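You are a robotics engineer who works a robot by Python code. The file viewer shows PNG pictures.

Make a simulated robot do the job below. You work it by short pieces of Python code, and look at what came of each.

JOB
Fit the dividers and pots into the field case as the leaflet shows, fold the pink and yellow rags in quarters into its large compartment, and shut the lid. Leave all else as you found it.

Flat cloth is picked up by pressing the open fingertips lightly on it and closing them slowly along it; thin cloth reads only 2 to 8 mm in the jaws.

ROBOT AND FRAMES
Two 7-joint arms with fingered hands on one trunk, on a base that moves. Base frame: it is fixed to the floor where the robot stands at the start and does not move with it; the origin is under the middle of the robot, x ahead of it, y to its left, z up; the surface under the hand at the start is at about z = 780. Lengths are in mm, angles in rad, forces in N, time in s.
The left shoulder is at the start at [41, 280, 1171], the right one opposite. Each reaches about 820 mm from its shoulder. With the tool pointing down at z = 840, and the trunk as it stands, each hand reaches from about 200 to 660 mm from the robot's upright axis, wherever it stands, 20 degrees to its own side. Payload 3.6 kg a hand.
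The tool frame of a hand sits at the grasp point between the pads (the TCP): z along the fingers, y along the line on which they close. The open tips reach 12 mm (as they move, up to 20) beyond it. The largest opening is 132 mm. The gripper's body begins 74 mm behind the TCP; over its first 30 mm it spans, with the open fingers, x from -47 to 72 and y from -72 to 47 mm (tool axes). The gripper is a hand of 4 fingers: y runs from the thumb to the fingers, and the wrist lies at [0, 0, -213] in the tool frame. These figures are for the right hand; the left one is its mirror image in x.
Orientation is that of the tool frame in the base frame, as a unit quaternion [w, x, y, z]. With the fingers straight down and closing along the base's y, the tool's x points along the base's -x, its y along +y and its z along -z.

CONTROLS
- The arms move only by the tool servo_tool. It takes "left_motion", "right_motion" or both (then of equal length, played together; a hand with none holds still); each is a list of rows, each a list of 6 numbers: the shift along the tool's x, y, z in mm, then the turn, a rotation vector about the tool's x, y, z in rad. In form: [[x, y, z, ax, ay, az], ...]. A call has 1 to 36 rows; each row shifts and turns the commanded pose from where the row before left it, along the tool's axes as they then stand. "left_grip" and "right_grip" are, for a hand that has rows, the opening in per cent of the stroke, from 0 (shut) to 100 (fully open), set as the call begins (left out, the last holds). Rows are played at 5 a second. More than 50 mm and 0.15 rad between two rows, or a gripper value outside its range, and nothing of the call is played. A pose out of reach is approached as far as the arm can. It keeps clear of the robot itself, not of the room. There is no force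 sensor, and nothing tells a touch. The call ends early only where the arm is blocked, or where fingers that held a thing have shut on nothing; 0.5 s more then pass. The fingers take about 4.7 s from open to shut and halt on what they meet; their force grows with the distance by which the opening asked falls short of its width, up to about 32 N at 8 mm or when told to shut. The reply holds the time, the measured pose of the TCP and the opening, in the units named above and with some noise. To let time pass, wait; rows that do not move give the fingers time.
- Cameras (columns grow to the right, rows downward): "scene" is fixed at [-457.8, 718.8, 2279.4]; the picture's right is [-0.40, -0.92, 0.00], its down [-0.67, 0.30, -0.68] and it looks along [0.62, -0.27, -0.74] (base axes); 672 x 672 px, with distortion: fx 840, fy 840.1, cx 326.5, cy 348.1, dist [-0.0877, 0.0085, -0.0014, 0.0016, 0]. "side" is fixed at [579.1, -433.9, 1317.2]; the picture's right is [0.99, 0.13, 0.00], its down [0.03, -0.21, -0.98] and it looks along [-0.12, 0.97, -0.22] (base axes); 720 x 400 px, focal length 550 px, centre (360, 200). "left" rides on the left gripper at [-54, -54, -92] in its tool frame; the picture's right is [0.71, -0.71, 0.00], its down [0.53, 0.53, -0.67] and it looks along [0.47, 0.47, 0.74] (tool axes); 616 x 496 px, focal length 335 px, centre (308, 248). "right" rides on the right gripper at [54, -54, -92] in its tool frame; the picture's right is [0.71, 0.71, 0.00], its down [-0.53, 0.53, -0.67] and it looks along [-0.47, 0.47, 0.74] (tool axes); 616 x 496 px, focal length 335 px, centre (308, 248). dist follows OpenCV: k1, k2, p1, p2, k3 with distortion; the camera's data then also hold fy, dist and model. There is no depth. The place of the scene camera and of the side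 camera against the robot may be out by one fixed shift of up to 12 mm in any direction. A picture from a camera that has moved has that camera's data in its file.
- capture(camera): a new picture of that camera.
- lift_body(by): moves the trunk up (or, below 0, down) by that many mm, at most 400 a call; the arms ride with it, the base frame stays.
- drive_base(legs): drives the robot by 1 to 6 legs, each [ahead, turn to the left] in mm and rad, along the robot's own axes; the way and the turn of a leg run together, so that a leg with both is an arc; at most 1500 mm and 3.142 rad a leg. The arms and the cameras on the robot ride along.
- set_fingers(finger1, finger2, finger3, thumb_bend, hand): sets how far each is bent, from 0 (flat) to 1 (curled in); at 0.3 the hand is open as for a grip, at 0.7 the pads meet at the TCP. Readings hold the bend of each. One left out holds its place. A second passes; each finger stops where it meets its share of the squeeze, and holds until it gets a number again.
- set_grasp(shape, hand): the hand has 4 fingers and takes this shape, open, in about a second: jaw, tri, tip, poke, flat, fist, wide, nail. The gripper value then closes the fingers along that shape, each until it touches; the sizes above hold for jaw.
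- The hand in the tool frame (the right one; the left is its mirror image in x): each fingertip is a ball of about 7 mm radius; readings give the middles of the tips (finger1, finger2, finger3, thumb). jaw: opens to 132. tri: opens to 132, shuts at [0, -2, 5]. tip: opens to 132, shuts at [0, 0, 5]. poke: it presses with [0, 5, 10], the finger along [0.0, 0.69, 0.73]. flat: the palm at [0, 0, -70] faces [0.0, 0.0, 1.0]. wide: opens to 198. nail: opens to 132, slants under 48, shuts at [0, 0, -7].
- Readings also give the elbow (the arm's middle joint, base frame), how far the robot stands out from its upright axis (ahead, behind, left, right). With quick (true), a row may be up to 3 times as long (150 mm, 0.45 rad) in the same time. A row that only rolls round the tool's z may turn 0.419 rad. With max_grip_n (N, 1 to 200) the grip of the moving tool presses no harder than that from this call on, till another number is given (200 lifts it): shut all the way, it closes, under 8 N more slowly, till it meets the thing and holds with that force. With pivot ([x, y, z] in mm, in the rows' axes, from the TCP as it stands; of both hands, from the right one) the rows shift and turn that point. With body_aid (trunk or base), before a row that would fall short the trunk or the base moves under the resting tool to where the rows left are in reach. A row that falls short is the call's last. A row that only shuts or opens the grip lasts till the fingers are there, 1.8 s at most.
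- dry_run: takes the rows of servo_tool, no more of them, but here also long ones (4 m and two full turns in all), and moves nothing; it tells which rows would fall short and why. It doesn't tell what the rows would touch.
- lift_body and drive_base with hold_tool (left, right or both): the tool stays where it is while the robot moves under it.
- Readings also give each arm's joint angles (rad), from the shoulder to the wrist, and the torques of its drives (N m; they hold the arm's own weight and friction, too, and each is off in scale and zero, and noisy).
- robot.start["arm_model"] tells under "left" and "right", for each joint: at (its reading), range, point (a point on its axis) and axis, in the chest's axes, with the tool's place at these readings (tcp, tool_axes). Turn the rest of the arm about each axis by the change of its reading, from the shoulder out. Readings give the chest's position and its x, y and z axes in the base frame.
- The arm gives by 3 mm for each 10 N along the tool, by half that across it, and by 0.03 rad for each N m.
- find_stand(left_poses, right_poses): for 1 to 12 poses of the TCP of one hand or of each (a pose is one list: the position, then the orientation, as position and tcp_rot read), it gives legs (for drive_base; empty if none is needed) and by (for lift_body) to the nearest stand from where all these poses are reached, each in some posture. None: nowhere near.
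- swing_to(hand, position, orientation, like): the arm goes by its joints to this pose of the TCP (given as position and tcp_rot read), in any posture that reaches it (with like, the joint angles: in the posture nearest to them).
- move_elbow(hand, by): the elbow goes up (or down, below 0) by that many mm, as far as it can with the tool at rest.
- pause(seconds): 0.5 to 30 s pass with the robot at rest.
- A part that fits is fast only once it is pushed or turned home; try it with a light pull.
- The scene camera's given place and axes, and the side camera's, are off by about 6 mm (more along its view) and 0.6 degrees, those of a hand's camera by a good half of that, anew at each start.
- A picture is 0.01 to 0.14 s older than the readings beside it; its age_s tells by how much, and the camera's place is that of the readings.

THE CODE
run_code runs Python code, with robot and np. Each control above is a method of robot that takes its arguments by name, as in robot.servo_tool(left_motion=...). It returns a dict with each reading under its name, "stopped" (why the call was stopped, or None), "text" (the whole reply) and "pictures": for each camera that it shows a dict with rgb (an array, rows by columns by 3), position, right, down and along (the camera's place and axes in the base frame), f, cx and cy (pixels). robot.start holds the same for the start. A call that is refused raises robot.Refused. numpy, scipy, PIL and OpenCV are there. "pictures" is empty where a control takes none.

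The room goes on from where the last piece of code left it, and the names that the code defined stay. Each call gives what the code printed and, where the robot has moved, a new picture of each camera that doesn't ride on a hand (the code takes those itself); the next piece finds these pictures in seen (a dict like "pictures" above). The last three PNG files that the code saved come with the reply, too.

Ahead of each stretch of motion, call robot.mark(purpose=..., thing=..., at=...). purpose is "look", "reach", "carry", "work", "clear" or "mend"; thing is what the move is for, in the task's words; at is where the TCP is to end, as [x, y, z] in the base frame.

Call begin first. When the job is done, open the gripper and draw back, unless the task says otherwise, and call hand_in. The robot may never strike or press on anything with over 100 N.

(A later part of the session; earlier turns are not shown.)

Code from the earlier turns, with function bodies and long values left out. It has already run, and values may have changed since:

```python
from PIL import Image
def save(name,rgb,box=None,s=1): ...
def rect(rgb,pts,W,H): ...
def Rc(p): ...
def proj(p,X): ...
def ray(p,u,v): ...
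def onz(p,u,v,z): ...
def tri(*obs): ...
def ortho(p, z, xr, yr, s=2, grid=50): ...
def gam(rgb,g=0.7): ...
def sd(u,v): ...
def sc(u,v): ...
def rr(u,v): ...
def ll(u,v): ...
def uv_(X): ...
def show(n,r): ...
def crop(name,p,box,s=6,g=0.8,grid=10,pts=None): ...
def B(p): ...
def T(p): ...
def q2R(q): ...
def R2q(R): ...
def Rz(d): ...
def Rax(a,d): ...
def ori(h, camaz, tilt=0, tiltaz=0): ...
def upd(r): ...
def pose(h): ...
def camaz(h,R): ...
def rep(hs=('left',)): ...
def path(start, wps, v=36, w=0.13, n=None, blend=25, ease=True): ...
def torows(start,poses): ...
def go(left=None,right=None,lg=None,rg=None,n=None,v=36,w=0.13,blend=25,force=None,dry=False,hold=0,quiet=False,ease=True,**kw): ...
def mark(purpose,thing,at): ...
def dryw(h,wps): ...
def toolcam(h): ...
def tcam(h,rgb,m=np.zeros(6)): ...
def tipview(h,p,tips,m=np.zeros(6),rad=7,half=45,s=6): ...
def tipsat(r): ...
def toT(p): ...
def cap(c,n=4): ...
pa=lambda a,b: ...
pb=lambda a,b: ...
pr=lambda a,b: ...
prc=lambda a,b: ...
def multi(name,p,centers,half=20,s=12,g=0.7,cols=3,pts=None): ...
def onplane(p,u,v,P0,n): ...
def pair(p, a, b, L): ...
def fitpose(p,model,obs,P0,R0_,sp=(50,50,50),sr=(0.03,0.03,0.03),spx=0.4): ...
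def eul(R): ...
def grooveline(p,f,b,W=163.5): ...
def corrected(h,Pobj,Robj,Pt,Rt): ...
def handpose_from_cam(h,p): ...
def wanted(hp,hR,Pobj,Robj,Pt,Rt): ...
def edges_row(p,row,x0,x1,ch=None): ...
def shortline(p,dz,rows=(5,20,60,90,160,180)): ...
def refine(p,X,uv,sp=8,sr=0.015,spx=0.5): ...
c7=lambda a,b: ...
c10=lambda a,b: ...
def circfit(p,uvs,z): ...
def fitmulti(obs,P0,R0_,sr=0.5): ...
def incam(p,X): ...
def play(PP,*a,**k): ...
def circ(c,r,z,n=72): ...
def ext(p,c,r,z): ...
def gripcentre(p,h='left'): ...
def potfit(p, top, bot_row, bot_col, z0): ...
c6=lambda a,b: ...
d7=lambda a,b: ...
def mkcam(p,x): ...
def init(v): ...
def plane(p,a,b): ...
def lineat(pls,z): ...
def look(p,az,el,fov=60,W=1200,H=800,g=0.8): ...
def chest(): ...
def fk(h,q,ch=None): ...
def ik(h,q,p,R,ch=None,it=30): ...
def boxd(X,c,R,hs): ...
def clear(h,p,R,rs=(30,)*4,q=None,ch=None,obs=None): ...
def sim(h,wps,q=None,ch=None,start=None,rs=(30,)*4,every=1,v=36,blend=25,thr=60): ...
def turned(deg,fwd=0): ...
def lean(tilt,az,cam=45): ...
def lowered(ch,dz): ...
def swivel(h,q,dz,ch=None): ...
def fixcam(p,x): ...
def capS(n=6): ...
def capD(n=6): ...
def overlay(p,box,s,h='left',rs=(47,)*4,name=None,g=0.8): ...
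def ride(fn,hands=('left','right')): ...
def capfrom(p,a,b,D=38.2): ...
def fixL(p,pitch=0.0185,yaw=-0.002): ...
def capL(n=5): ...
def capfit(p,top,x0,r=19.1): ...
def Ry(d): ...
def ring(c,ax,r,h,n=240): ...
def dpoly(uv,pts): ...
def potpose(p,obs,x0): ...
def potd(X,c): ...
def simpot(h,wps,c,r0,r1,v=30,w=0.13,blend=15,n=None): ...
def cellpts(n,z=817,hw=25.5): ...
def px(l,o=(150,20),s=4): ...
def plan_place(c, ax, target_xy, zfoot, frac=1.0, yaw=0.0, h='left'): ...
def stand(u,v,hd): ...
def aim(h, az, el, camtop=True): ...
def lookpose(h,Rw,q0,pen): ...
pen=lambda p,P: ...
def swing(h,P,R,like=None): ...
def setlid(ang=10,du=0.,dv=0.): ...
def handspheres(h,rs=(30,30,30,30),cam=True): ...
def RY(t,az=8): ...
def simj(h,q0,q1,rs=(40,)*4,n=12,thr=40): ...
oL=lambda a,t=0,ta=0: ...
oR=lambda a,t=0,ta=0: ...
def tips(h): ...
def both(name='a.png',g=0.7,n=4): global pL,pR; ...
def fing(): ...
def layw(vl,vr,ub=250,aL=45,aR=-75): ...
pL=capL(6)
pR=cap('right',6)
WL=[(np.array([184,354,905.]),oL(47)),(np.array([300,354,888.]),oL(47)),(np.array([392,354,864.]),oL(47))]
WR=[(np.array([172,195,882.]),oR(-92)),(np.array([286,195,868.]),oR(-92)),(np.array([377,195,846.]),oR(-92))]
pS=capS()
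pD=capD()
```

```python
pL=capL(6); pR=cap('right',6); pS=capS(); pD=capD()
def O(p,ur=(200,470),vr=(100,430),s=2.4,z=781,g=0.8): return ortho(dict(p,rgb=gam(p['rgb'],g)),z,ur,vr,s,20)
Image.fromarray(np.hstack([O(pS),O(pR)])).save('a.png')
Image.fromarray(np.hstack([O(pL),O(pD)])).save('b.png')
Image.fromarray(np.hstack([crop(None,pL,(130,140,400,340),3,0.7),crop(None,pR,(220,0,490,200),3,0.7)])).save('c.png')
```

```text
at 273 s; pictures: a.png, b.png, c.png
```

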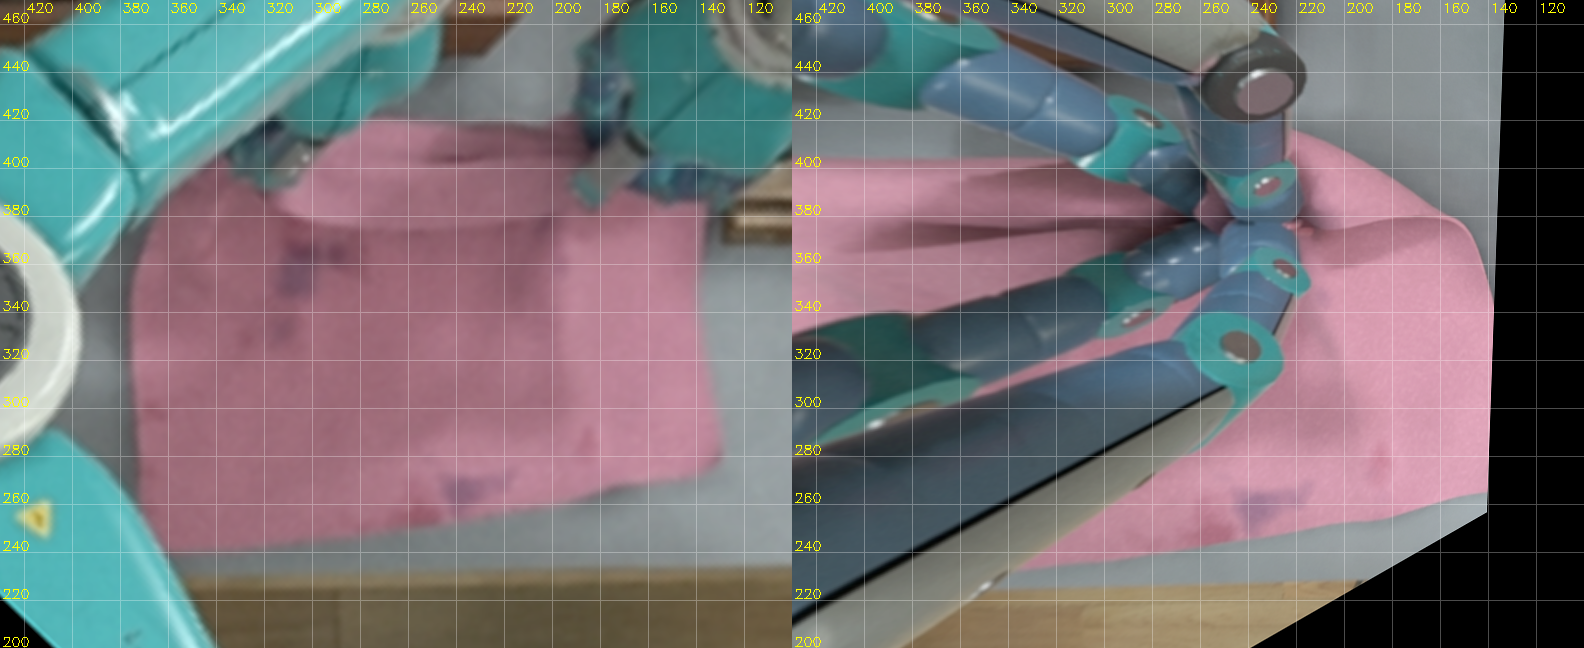

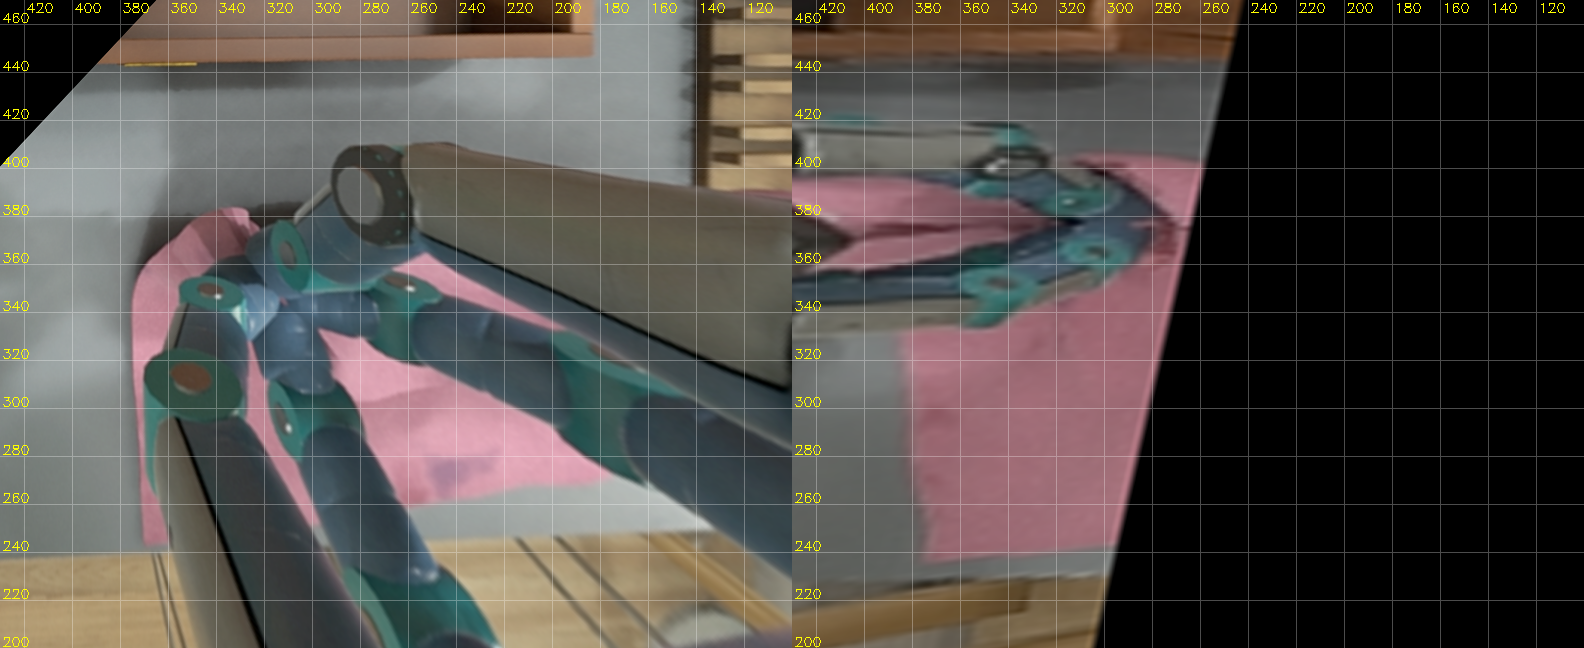

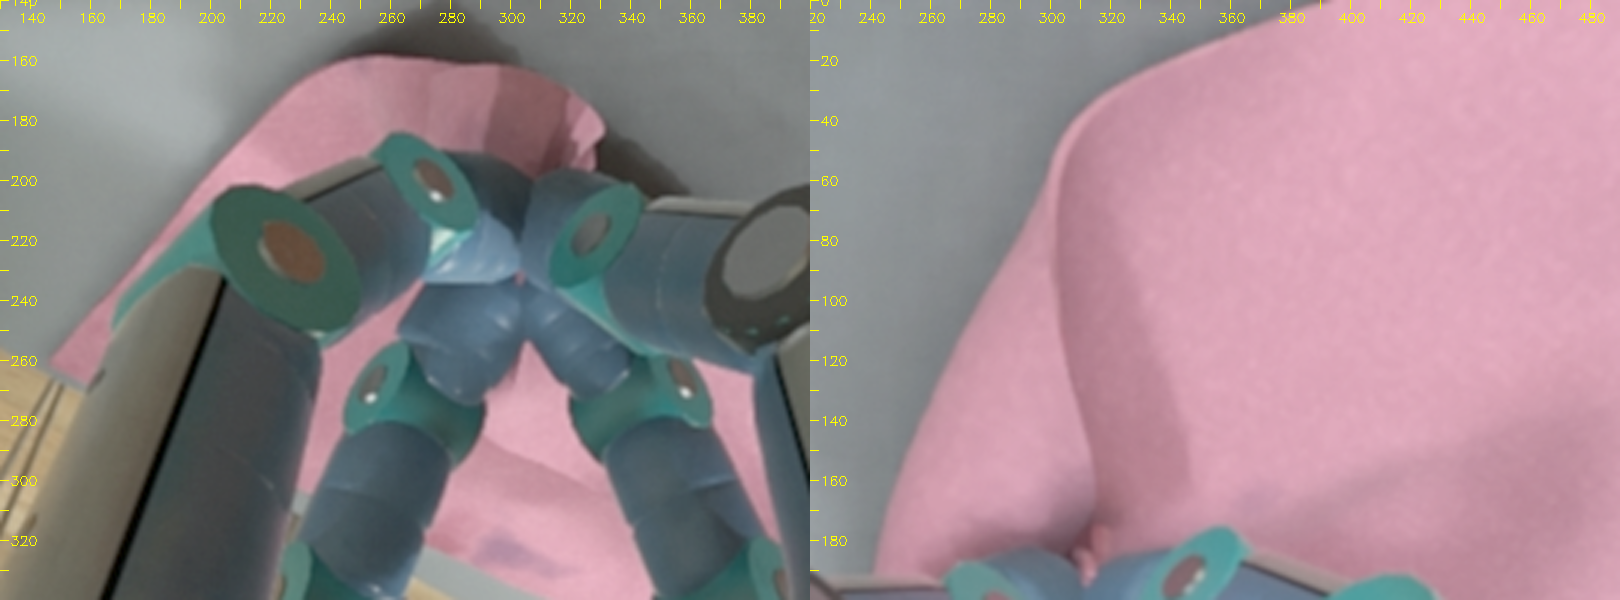

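```python
mark('work','pink rag',(276,351,802))
WL=[(np.array([345,353,858.]),oL(49)),(np.array([300,352,834.]),oL(52)),(np.array([277,352,803.]),oL(54))]
WR=[(np.array([348,195,839.]),oR(-90)),(np.array([321,195,822.]),oR(-88)),(np.array([306,195,801.]),oR(-86))]
r=go(left=WL,right=WR,v=16,blend=14)
both(); fing()
pS=capS(); pD=capD()
Image.fromarray(np.hstack([O(pS),O(pR)])).save('b.png')
```

```text
left T [274.2 352.  803.8] az 54.1 z [-0.002, 0.006, -1.0] w 0.6 err [-2.8  0.   0.8] 0.006 j [1.21, 0.74, -1.48, 1.89, -1.89, 1.31, 1.37] elb [ 152.   599.1 1103. ]
right T [306.  198.1 804.3] az -86.2 z [0.001, 0.004, -1.0] w 4.2 err [0.  3.1 3.3] 0.006 j [1.48, 0.36, -1.69, 1.62, 1.45, -1.14, -0.62] elb [ 336.5  -64.  1140. ]
t 275.2 stopped None
left [[-8.3, -0.2, 5.0], [-0.3, 6.7, 5.6], [4.7, -0.7, 4.1], [-0.1, -5.8, 5.0]] [11.2, 4.5, 3.4, 0.9, -0.1, 0.5, 0.0]
right [[6.0, -0.1, 5.4], [0.5, 10.1, 5.1], [-8.6, 0.2, 4.7], [0.0, -7.9, 5.3]] [9.5, 3.0, 3.8, 0.4, 0.1, -0.5, 0.1]
at 276 s; pictures: scene, side, a.png, b.png
```

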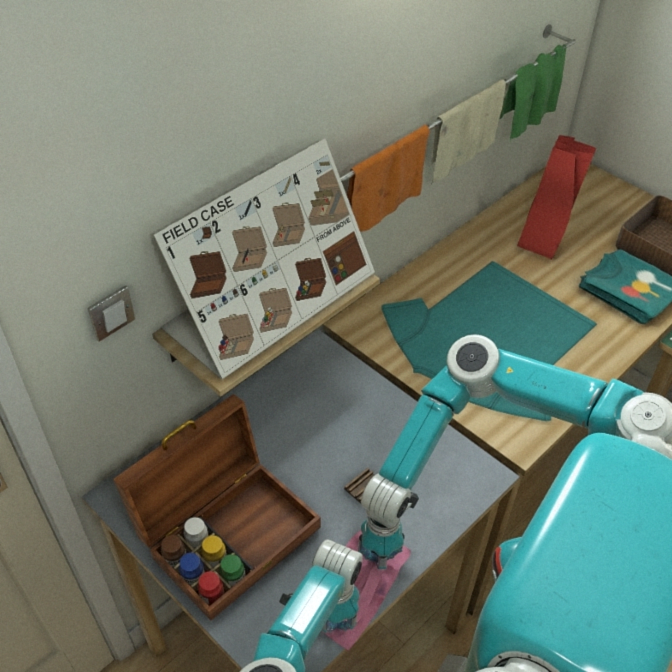

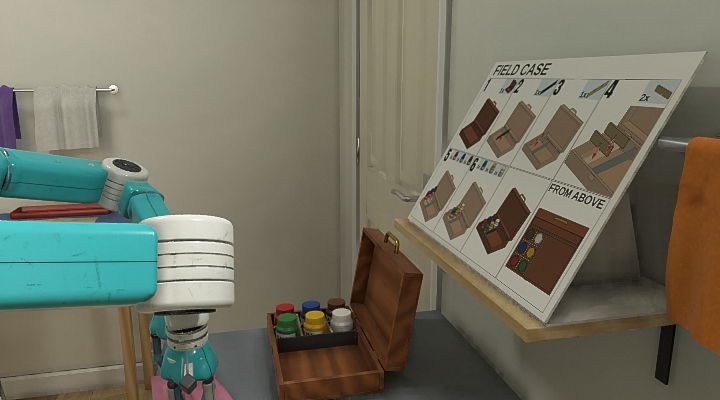

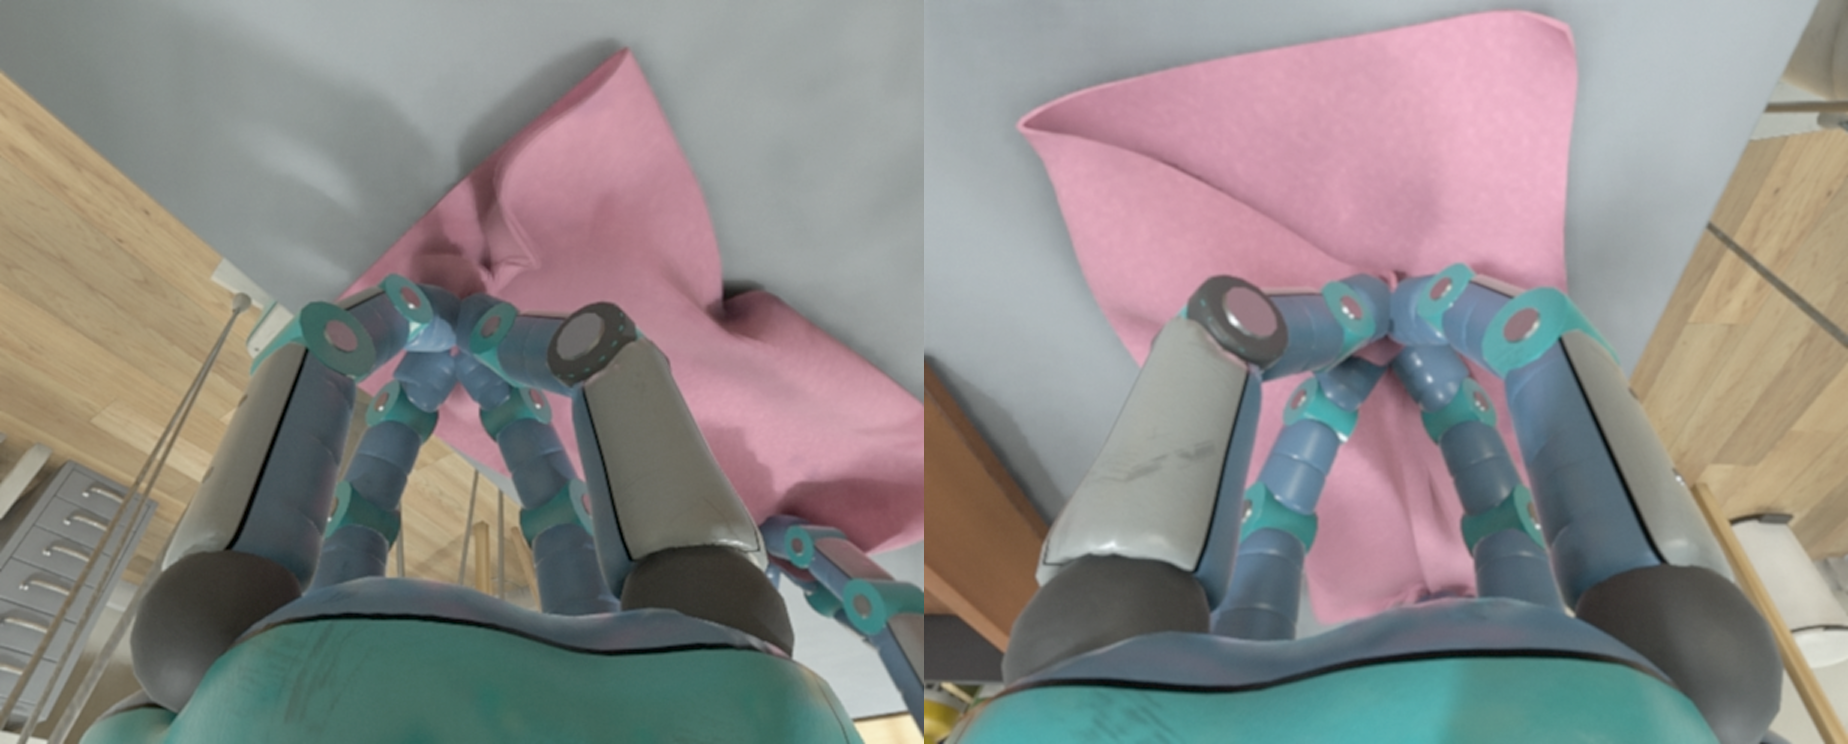

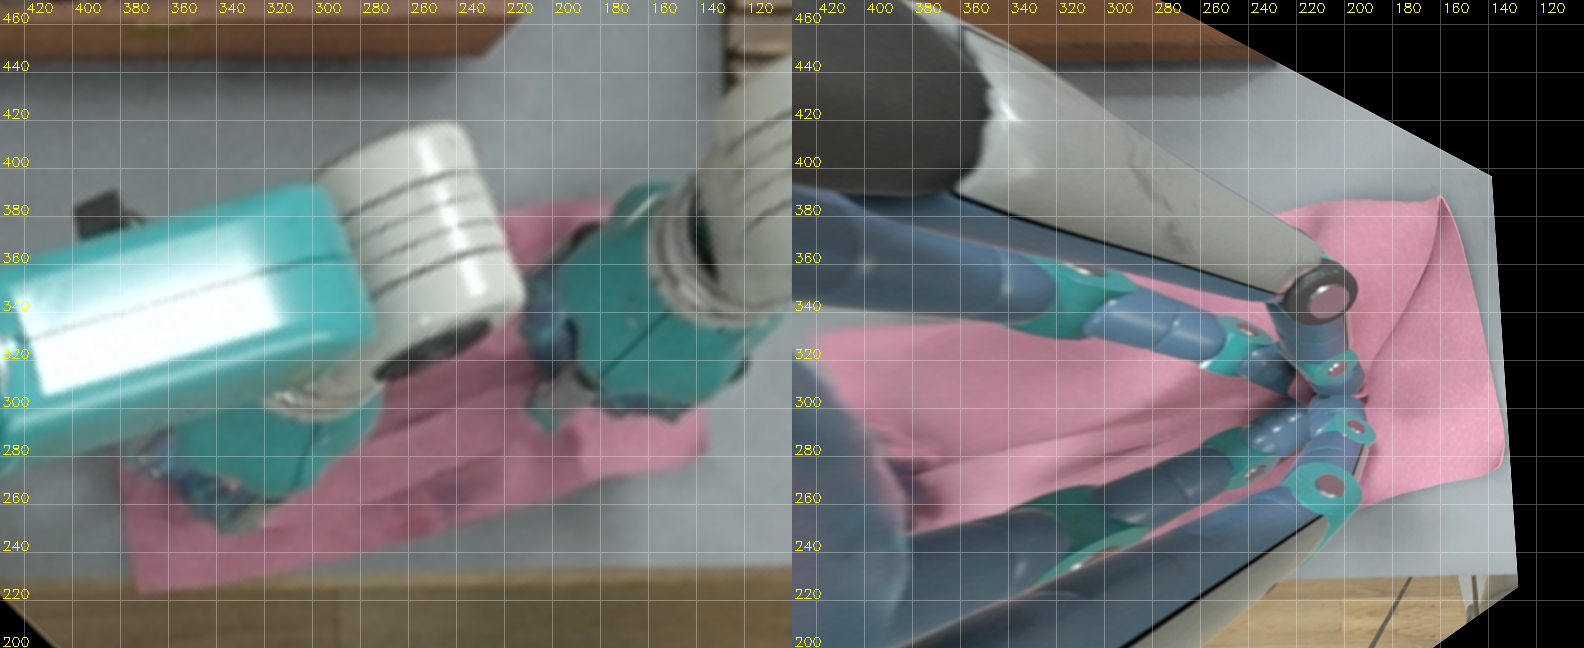

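```python
pL=capL(8); pR=cap('right',8); pS=capS(8)
crop('a.png',pL,(200,10,616,400),3,0.9,grid=20)
crop('b.png',pR,(50,0,470,420),3,1.1,grid=20)
Image.fromarray(np.hstack([O(pL,g=1.0),crop(None,pS,(315,525,423,660),4.8,0.9)[:648]])).save('c.png')
```

```text
at 276 s; pictures: a.png, b.png, c.png
```

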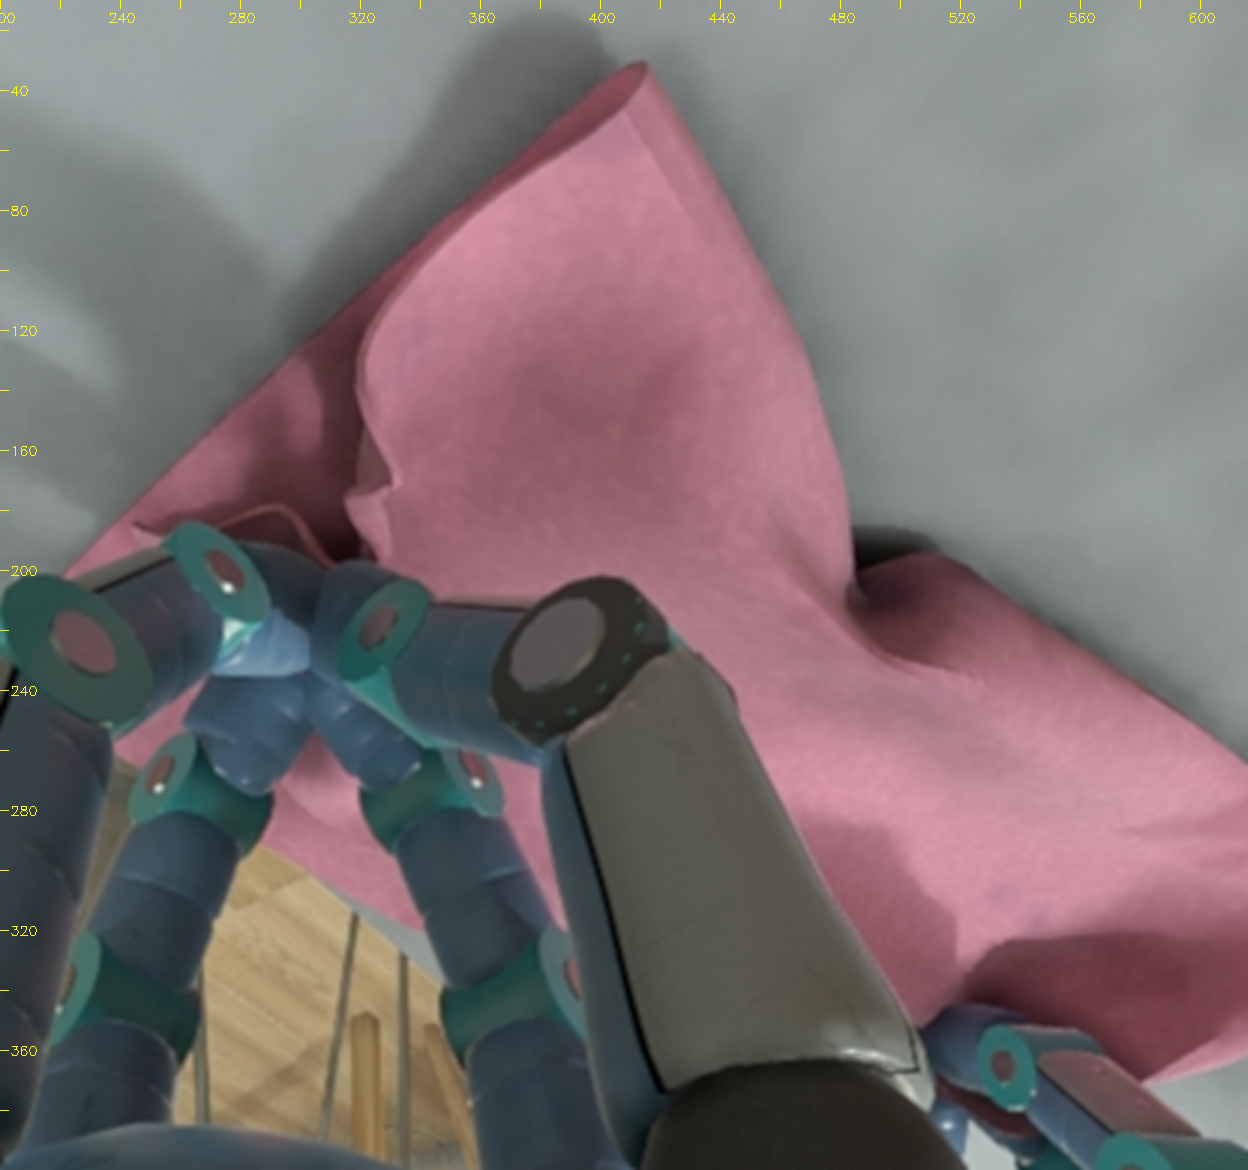

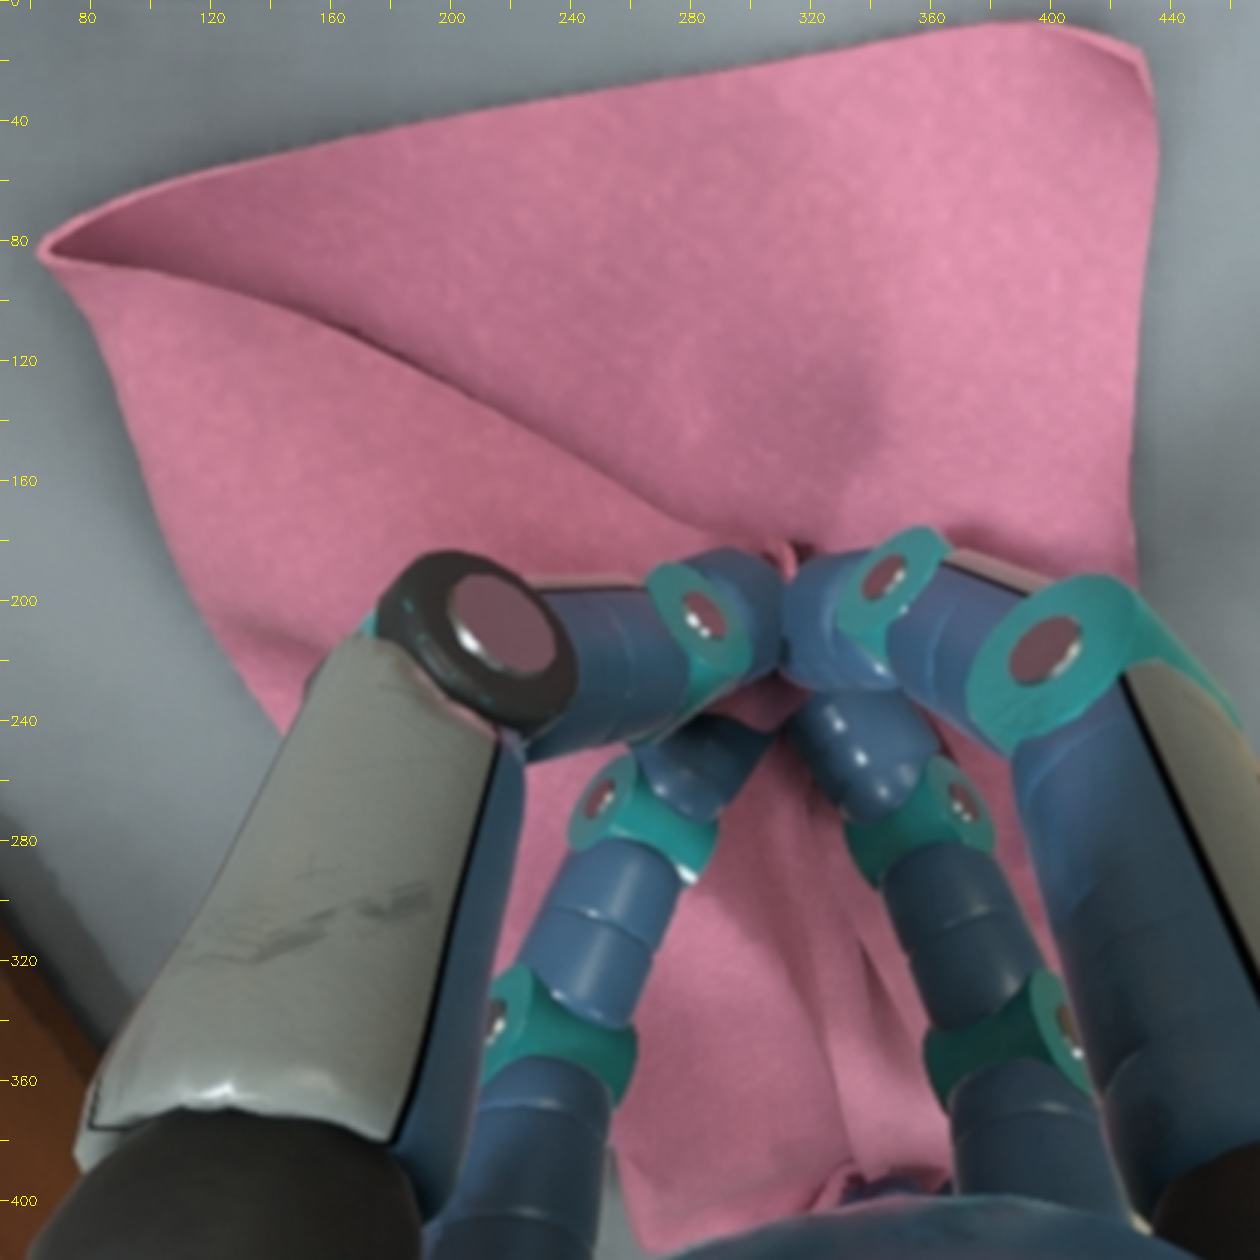

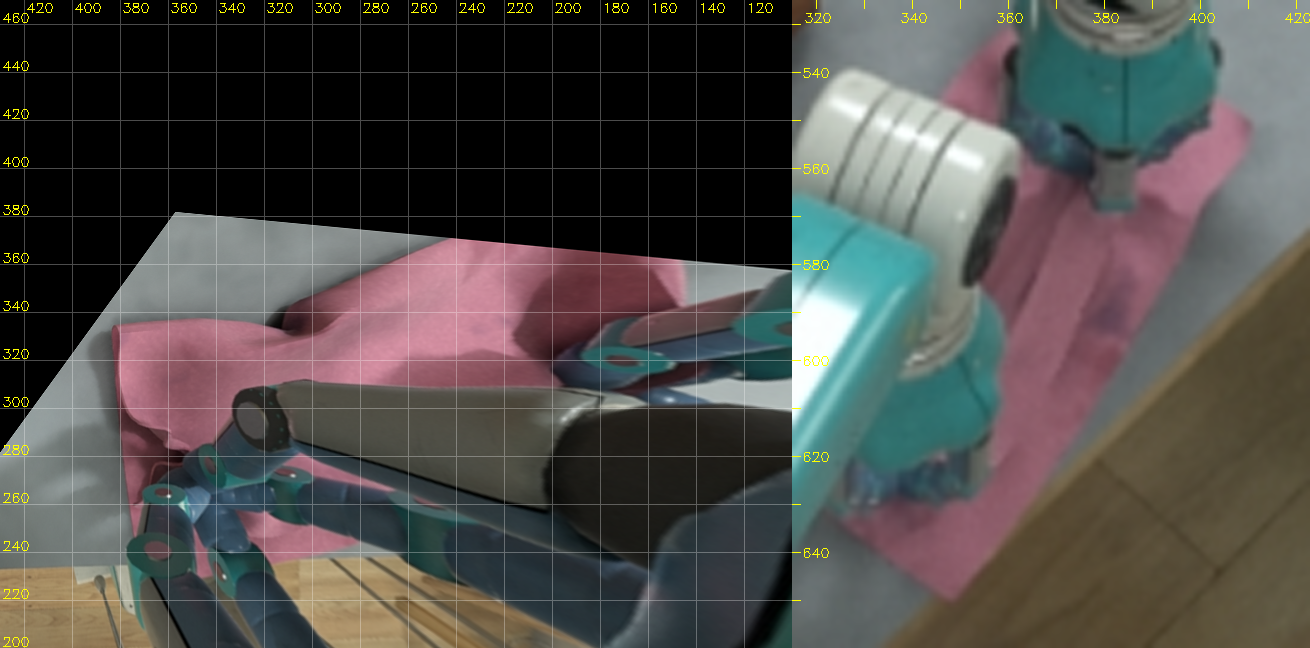

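```python
WL=[(np.array([259,355,798.]),oL(57))]
WR=[(np.array([295,197,795.5]),oR(-80))]
r=go(left=WL,right=WR,n=4)
both(g=0.9); fing()
pS=capS()
Image.fromarray(np.hstack([O(pS),O(pR)])).save('b.png')
```

```text
left T [256.8 354.3 800.7] az 56.7 z [0.005, 0.007, -1.0] w 0.6 err [-2.2 -0.7  2.7] 0.010 j [1.18, 0.77, -1.49, 1.96, -1.93, 1.31, 1.46] elb [ 144.5  607.3 1100.1]
right T [295.7 199.6 799.4] az -80.1 z [-0.002, 0.006, -1.0] w 4.4 err [0.7 2.6 3.9] 0.006 j [1.48, 0.34, -1.7, 1.63, 1.43, -1.14, -0.7] elb [ 335.2  -61.5 1137. ]
t 277.1 stopped None
left [[-7.6, -0.5, 5.3], [0.0, 8.0, 6.1], [4.7, -0.7, 4.1], [-0.6, -5.5, 4.6]] [9.1, 4.9, 2.2, 1.4, 0.2, 0.6, 0.1]
right [[6.0, -0.1, 5.4], [0.5, 10.1, 5.1], [-8.6, 0.2, 4.7], [0.0, -7.9, 5.3]] [8.7, 2.0, 2.8, 0.7, 0.1, -0.4, 0.2]
at 277 s; pictures: scene, side, a.png, b.png
```

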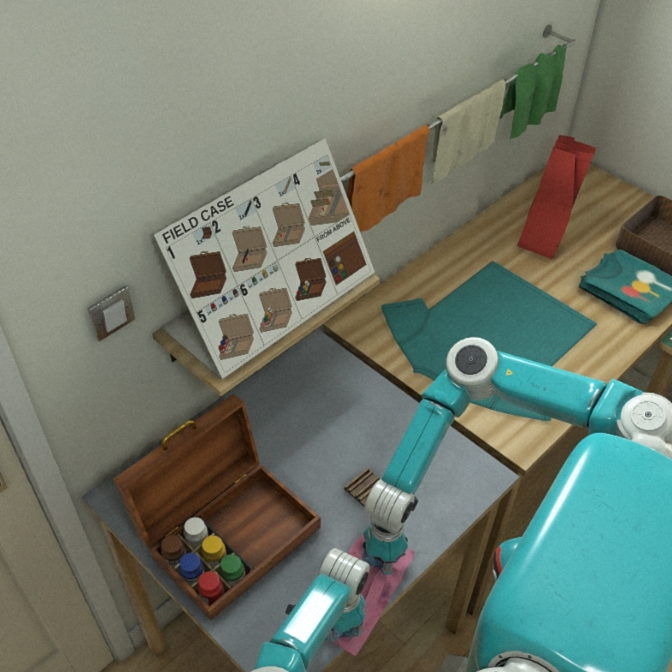

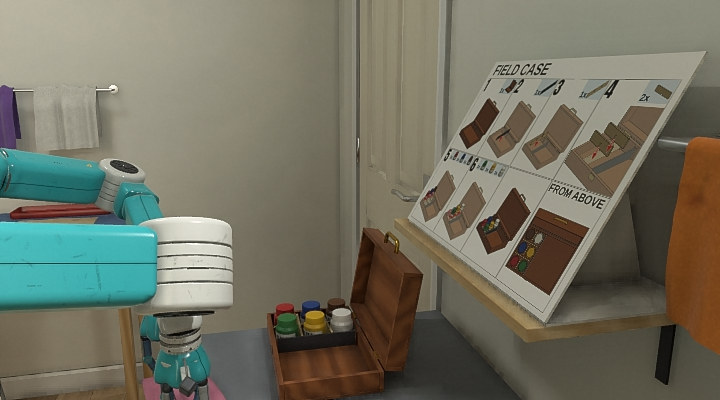

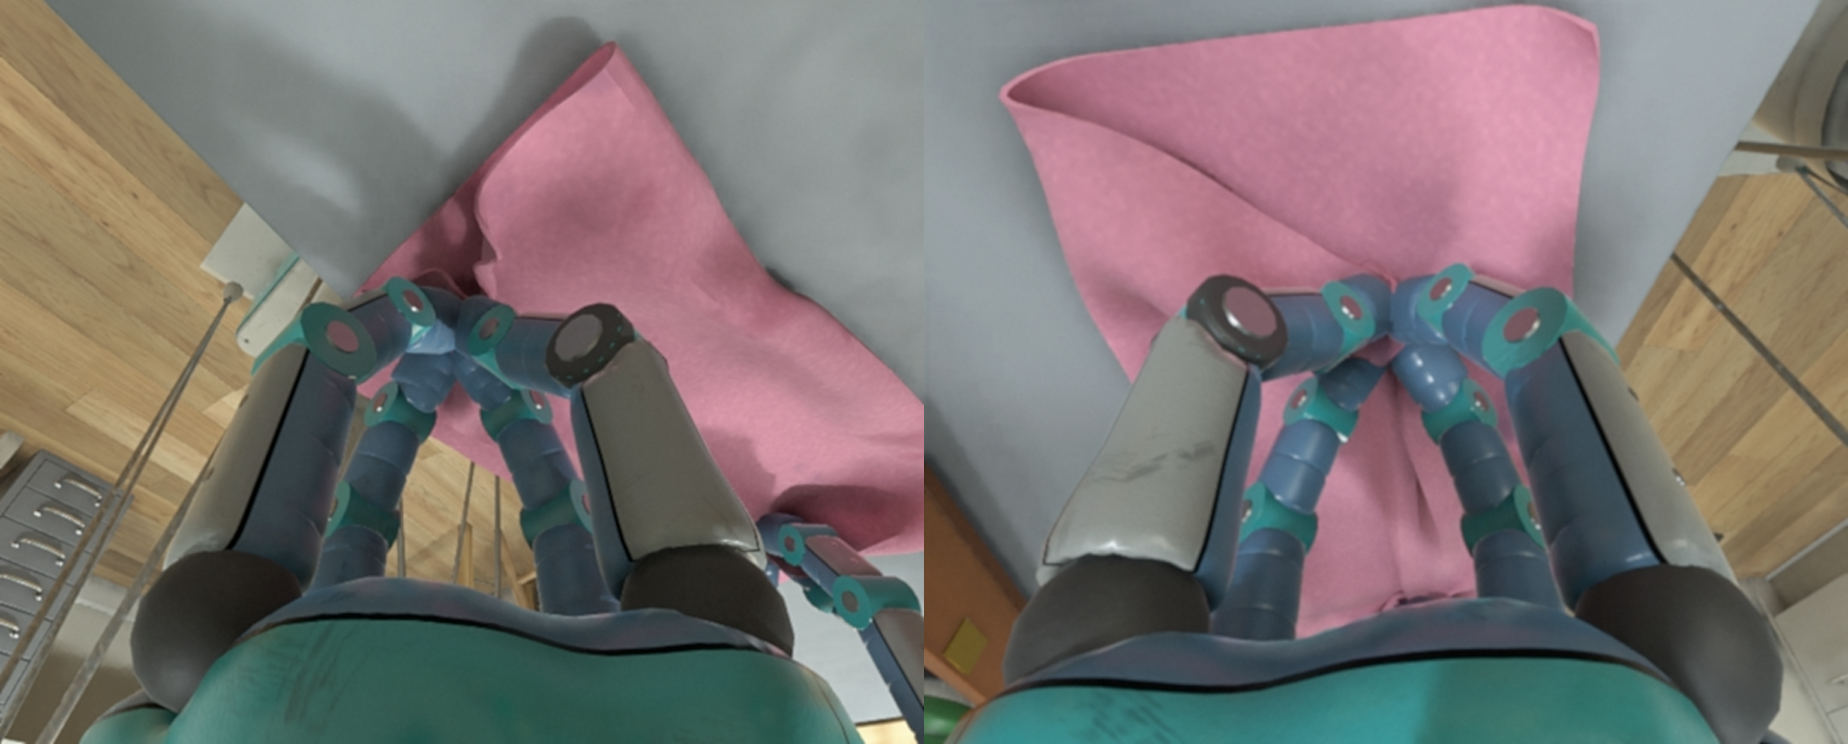

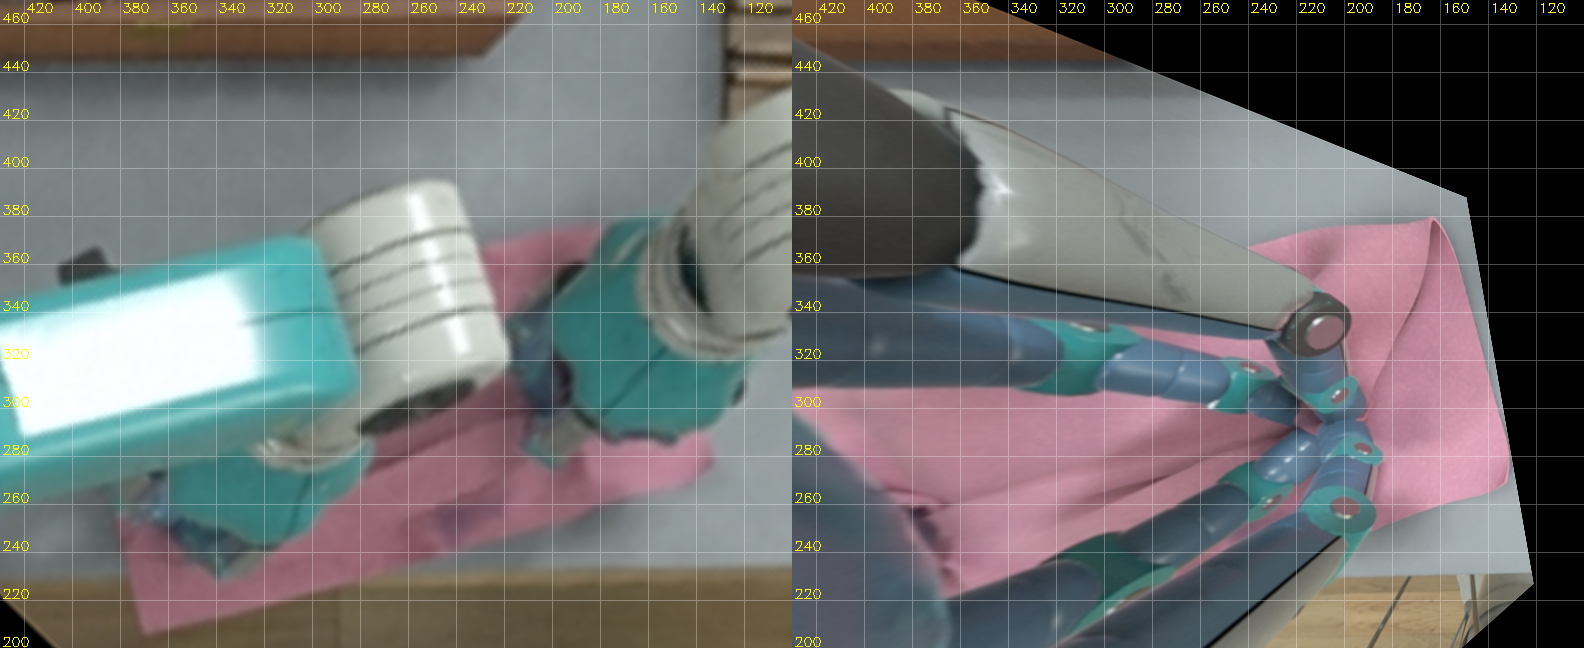

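```python
mark('work','pink rag',(299,178,797))
r=go(right=[(np.array([295.5,195,793.]),oR(-80)),(np.array([299,177,792.8]),oR(-80))],n=10,rg=45,ease=False,blend=0)
both(g=0.9); fing()
pS=capS()
Image.fromarray(np.hstack([O(pS),O(pR)])).save('b.png')
```

```text
right T [300.3 178.7 796.2] az -80.1 z [-0.002, 0.006, -1.0] w 59.1 err [1.3 1.7 3.4] 0.006 j [1.46, 0.4, -1.72, 1.69, 1.41, -1.12, -0.7] elb [ 339.   -79.9 1138.1]
t 279.6 stopped None
left [[-7.6, -0.5, 5.3], [0.0, 8.0, 6.1], [4.7, -0.7, 4.1], [-0.6, -5.5, 4.6]] [9.7, 4.0, 2.4, 1.1, 0.1, 0.3, 0.0]
right [[36.5, 0.4, 4.6], [0.2, 37.1, 4.8], [-36.5, 0.2, 4.6], [0.7, -35.9, 4.3]] [9.2, 2.6, 3.9, 1.0, 0.0, -0.1, 0.2]
at 280 s; pictures: scene, side, a.png, b.png
```

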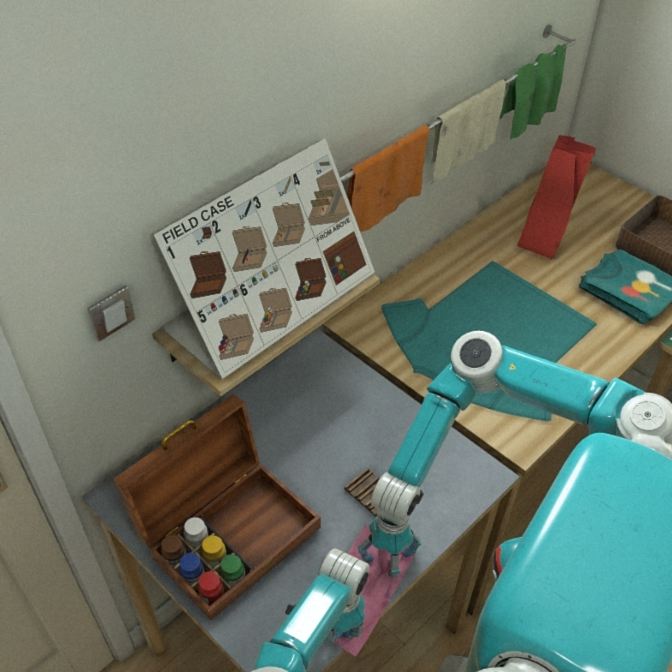

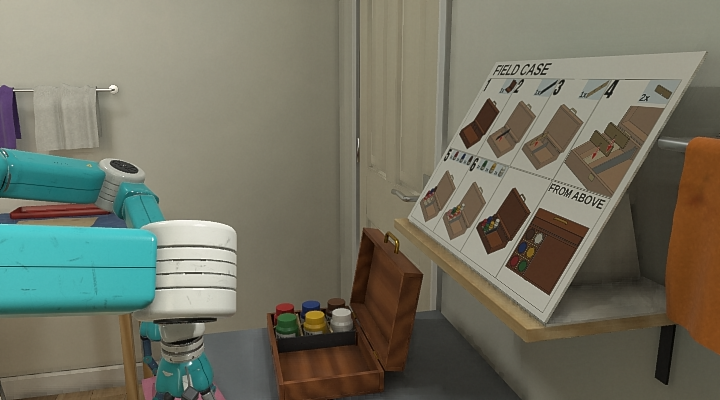

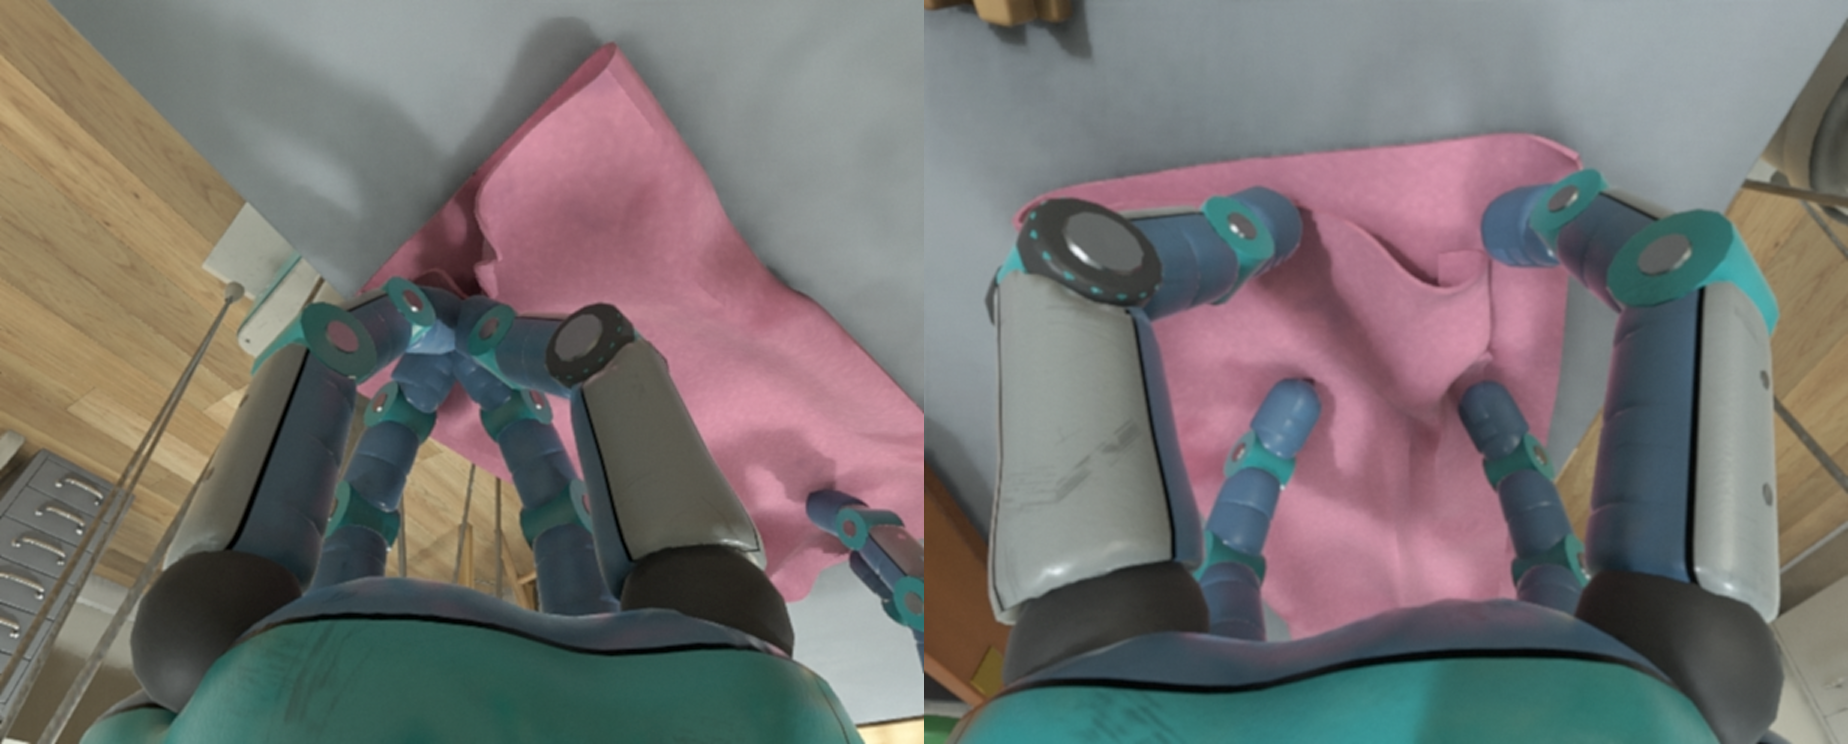

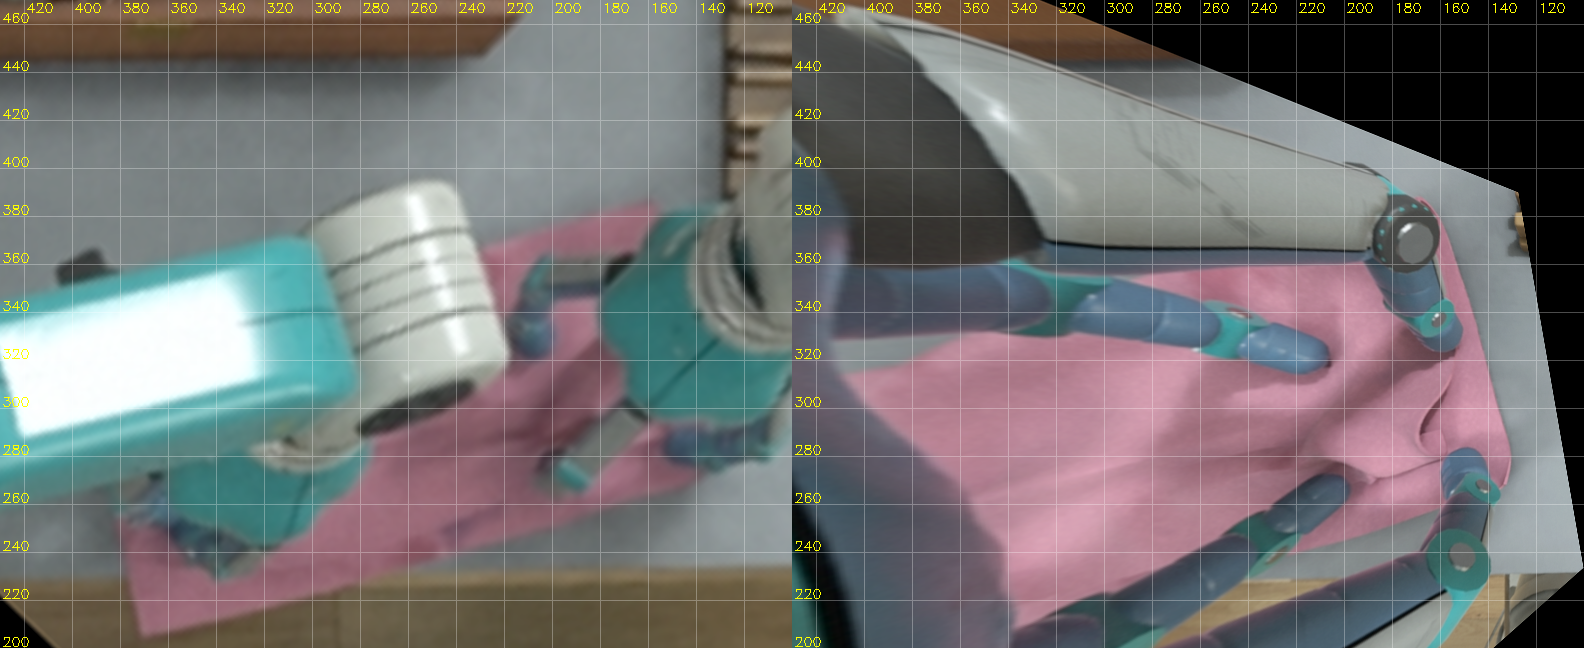

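```python
mark('clear','pink rag',(275,365,875))
r=go(left=[(np.array([256,359,797.]),oL(57))],n=6,lg=25,ease=False,quiet=True)
r=go(left=[(np.array([256,359,825.]),oL(57)),(np.array([275,365,875.]),oL(57))],right=[(np.array([299,177,822.]),oR(-80)),(np.array([322,170,870.]),oR(-100))],v=22)
both(g=0.9); fing()
pS=capS()
Image.fromarray(np.hstack([O(pS,(180,450)),O(pR,(180,450))])).save('b.png')
Image.fromarray(O(pL,(180,450))).save('c.png')
```

```text
left T [272.3 364.5 875.6] az 56.8 z [-0.001, 0.007, -1.0] w 31.9 err [-2.7 -0.5  0.6] 0.008 j [1.3, 0.85, -1.39, 2.01, -1.75, 1.41, 1.42] elb [ 144.9  617.7 1144. ]
right T [323.  170.9 873.1] az -100.0 z [-0.003, 0.008, -1.0] w 59.3 err [1.  0.9 3.1] 0.008 j [1.57, 0.52, -1.62, 1.76, 1.55, -1.22, -0.42] elb [ 344.8 -102.1 1186.1]
t 283.5 stopped None
left [[-23.5, 0.5, 5.2], [0.1, 22.7, 5.3], [22.7, -0.5, 5.1], [0.0, -23.2, 5.7]] [12.4, 4.8, 4.7, 1.0, 0.0, 0.1, 0.0]
right [[36.5, 0.4, 4.6], [-0.4, 36.6, 4.7], [-36.5, 0.2, 4.6], [0.7, -35.9, 4.3]] [10.0, 2.8, 4.7, 0.2, 0.1, -0.0, 0.1]
at 284 s; pictures: scene, side, a.png, b.png, c.png
```

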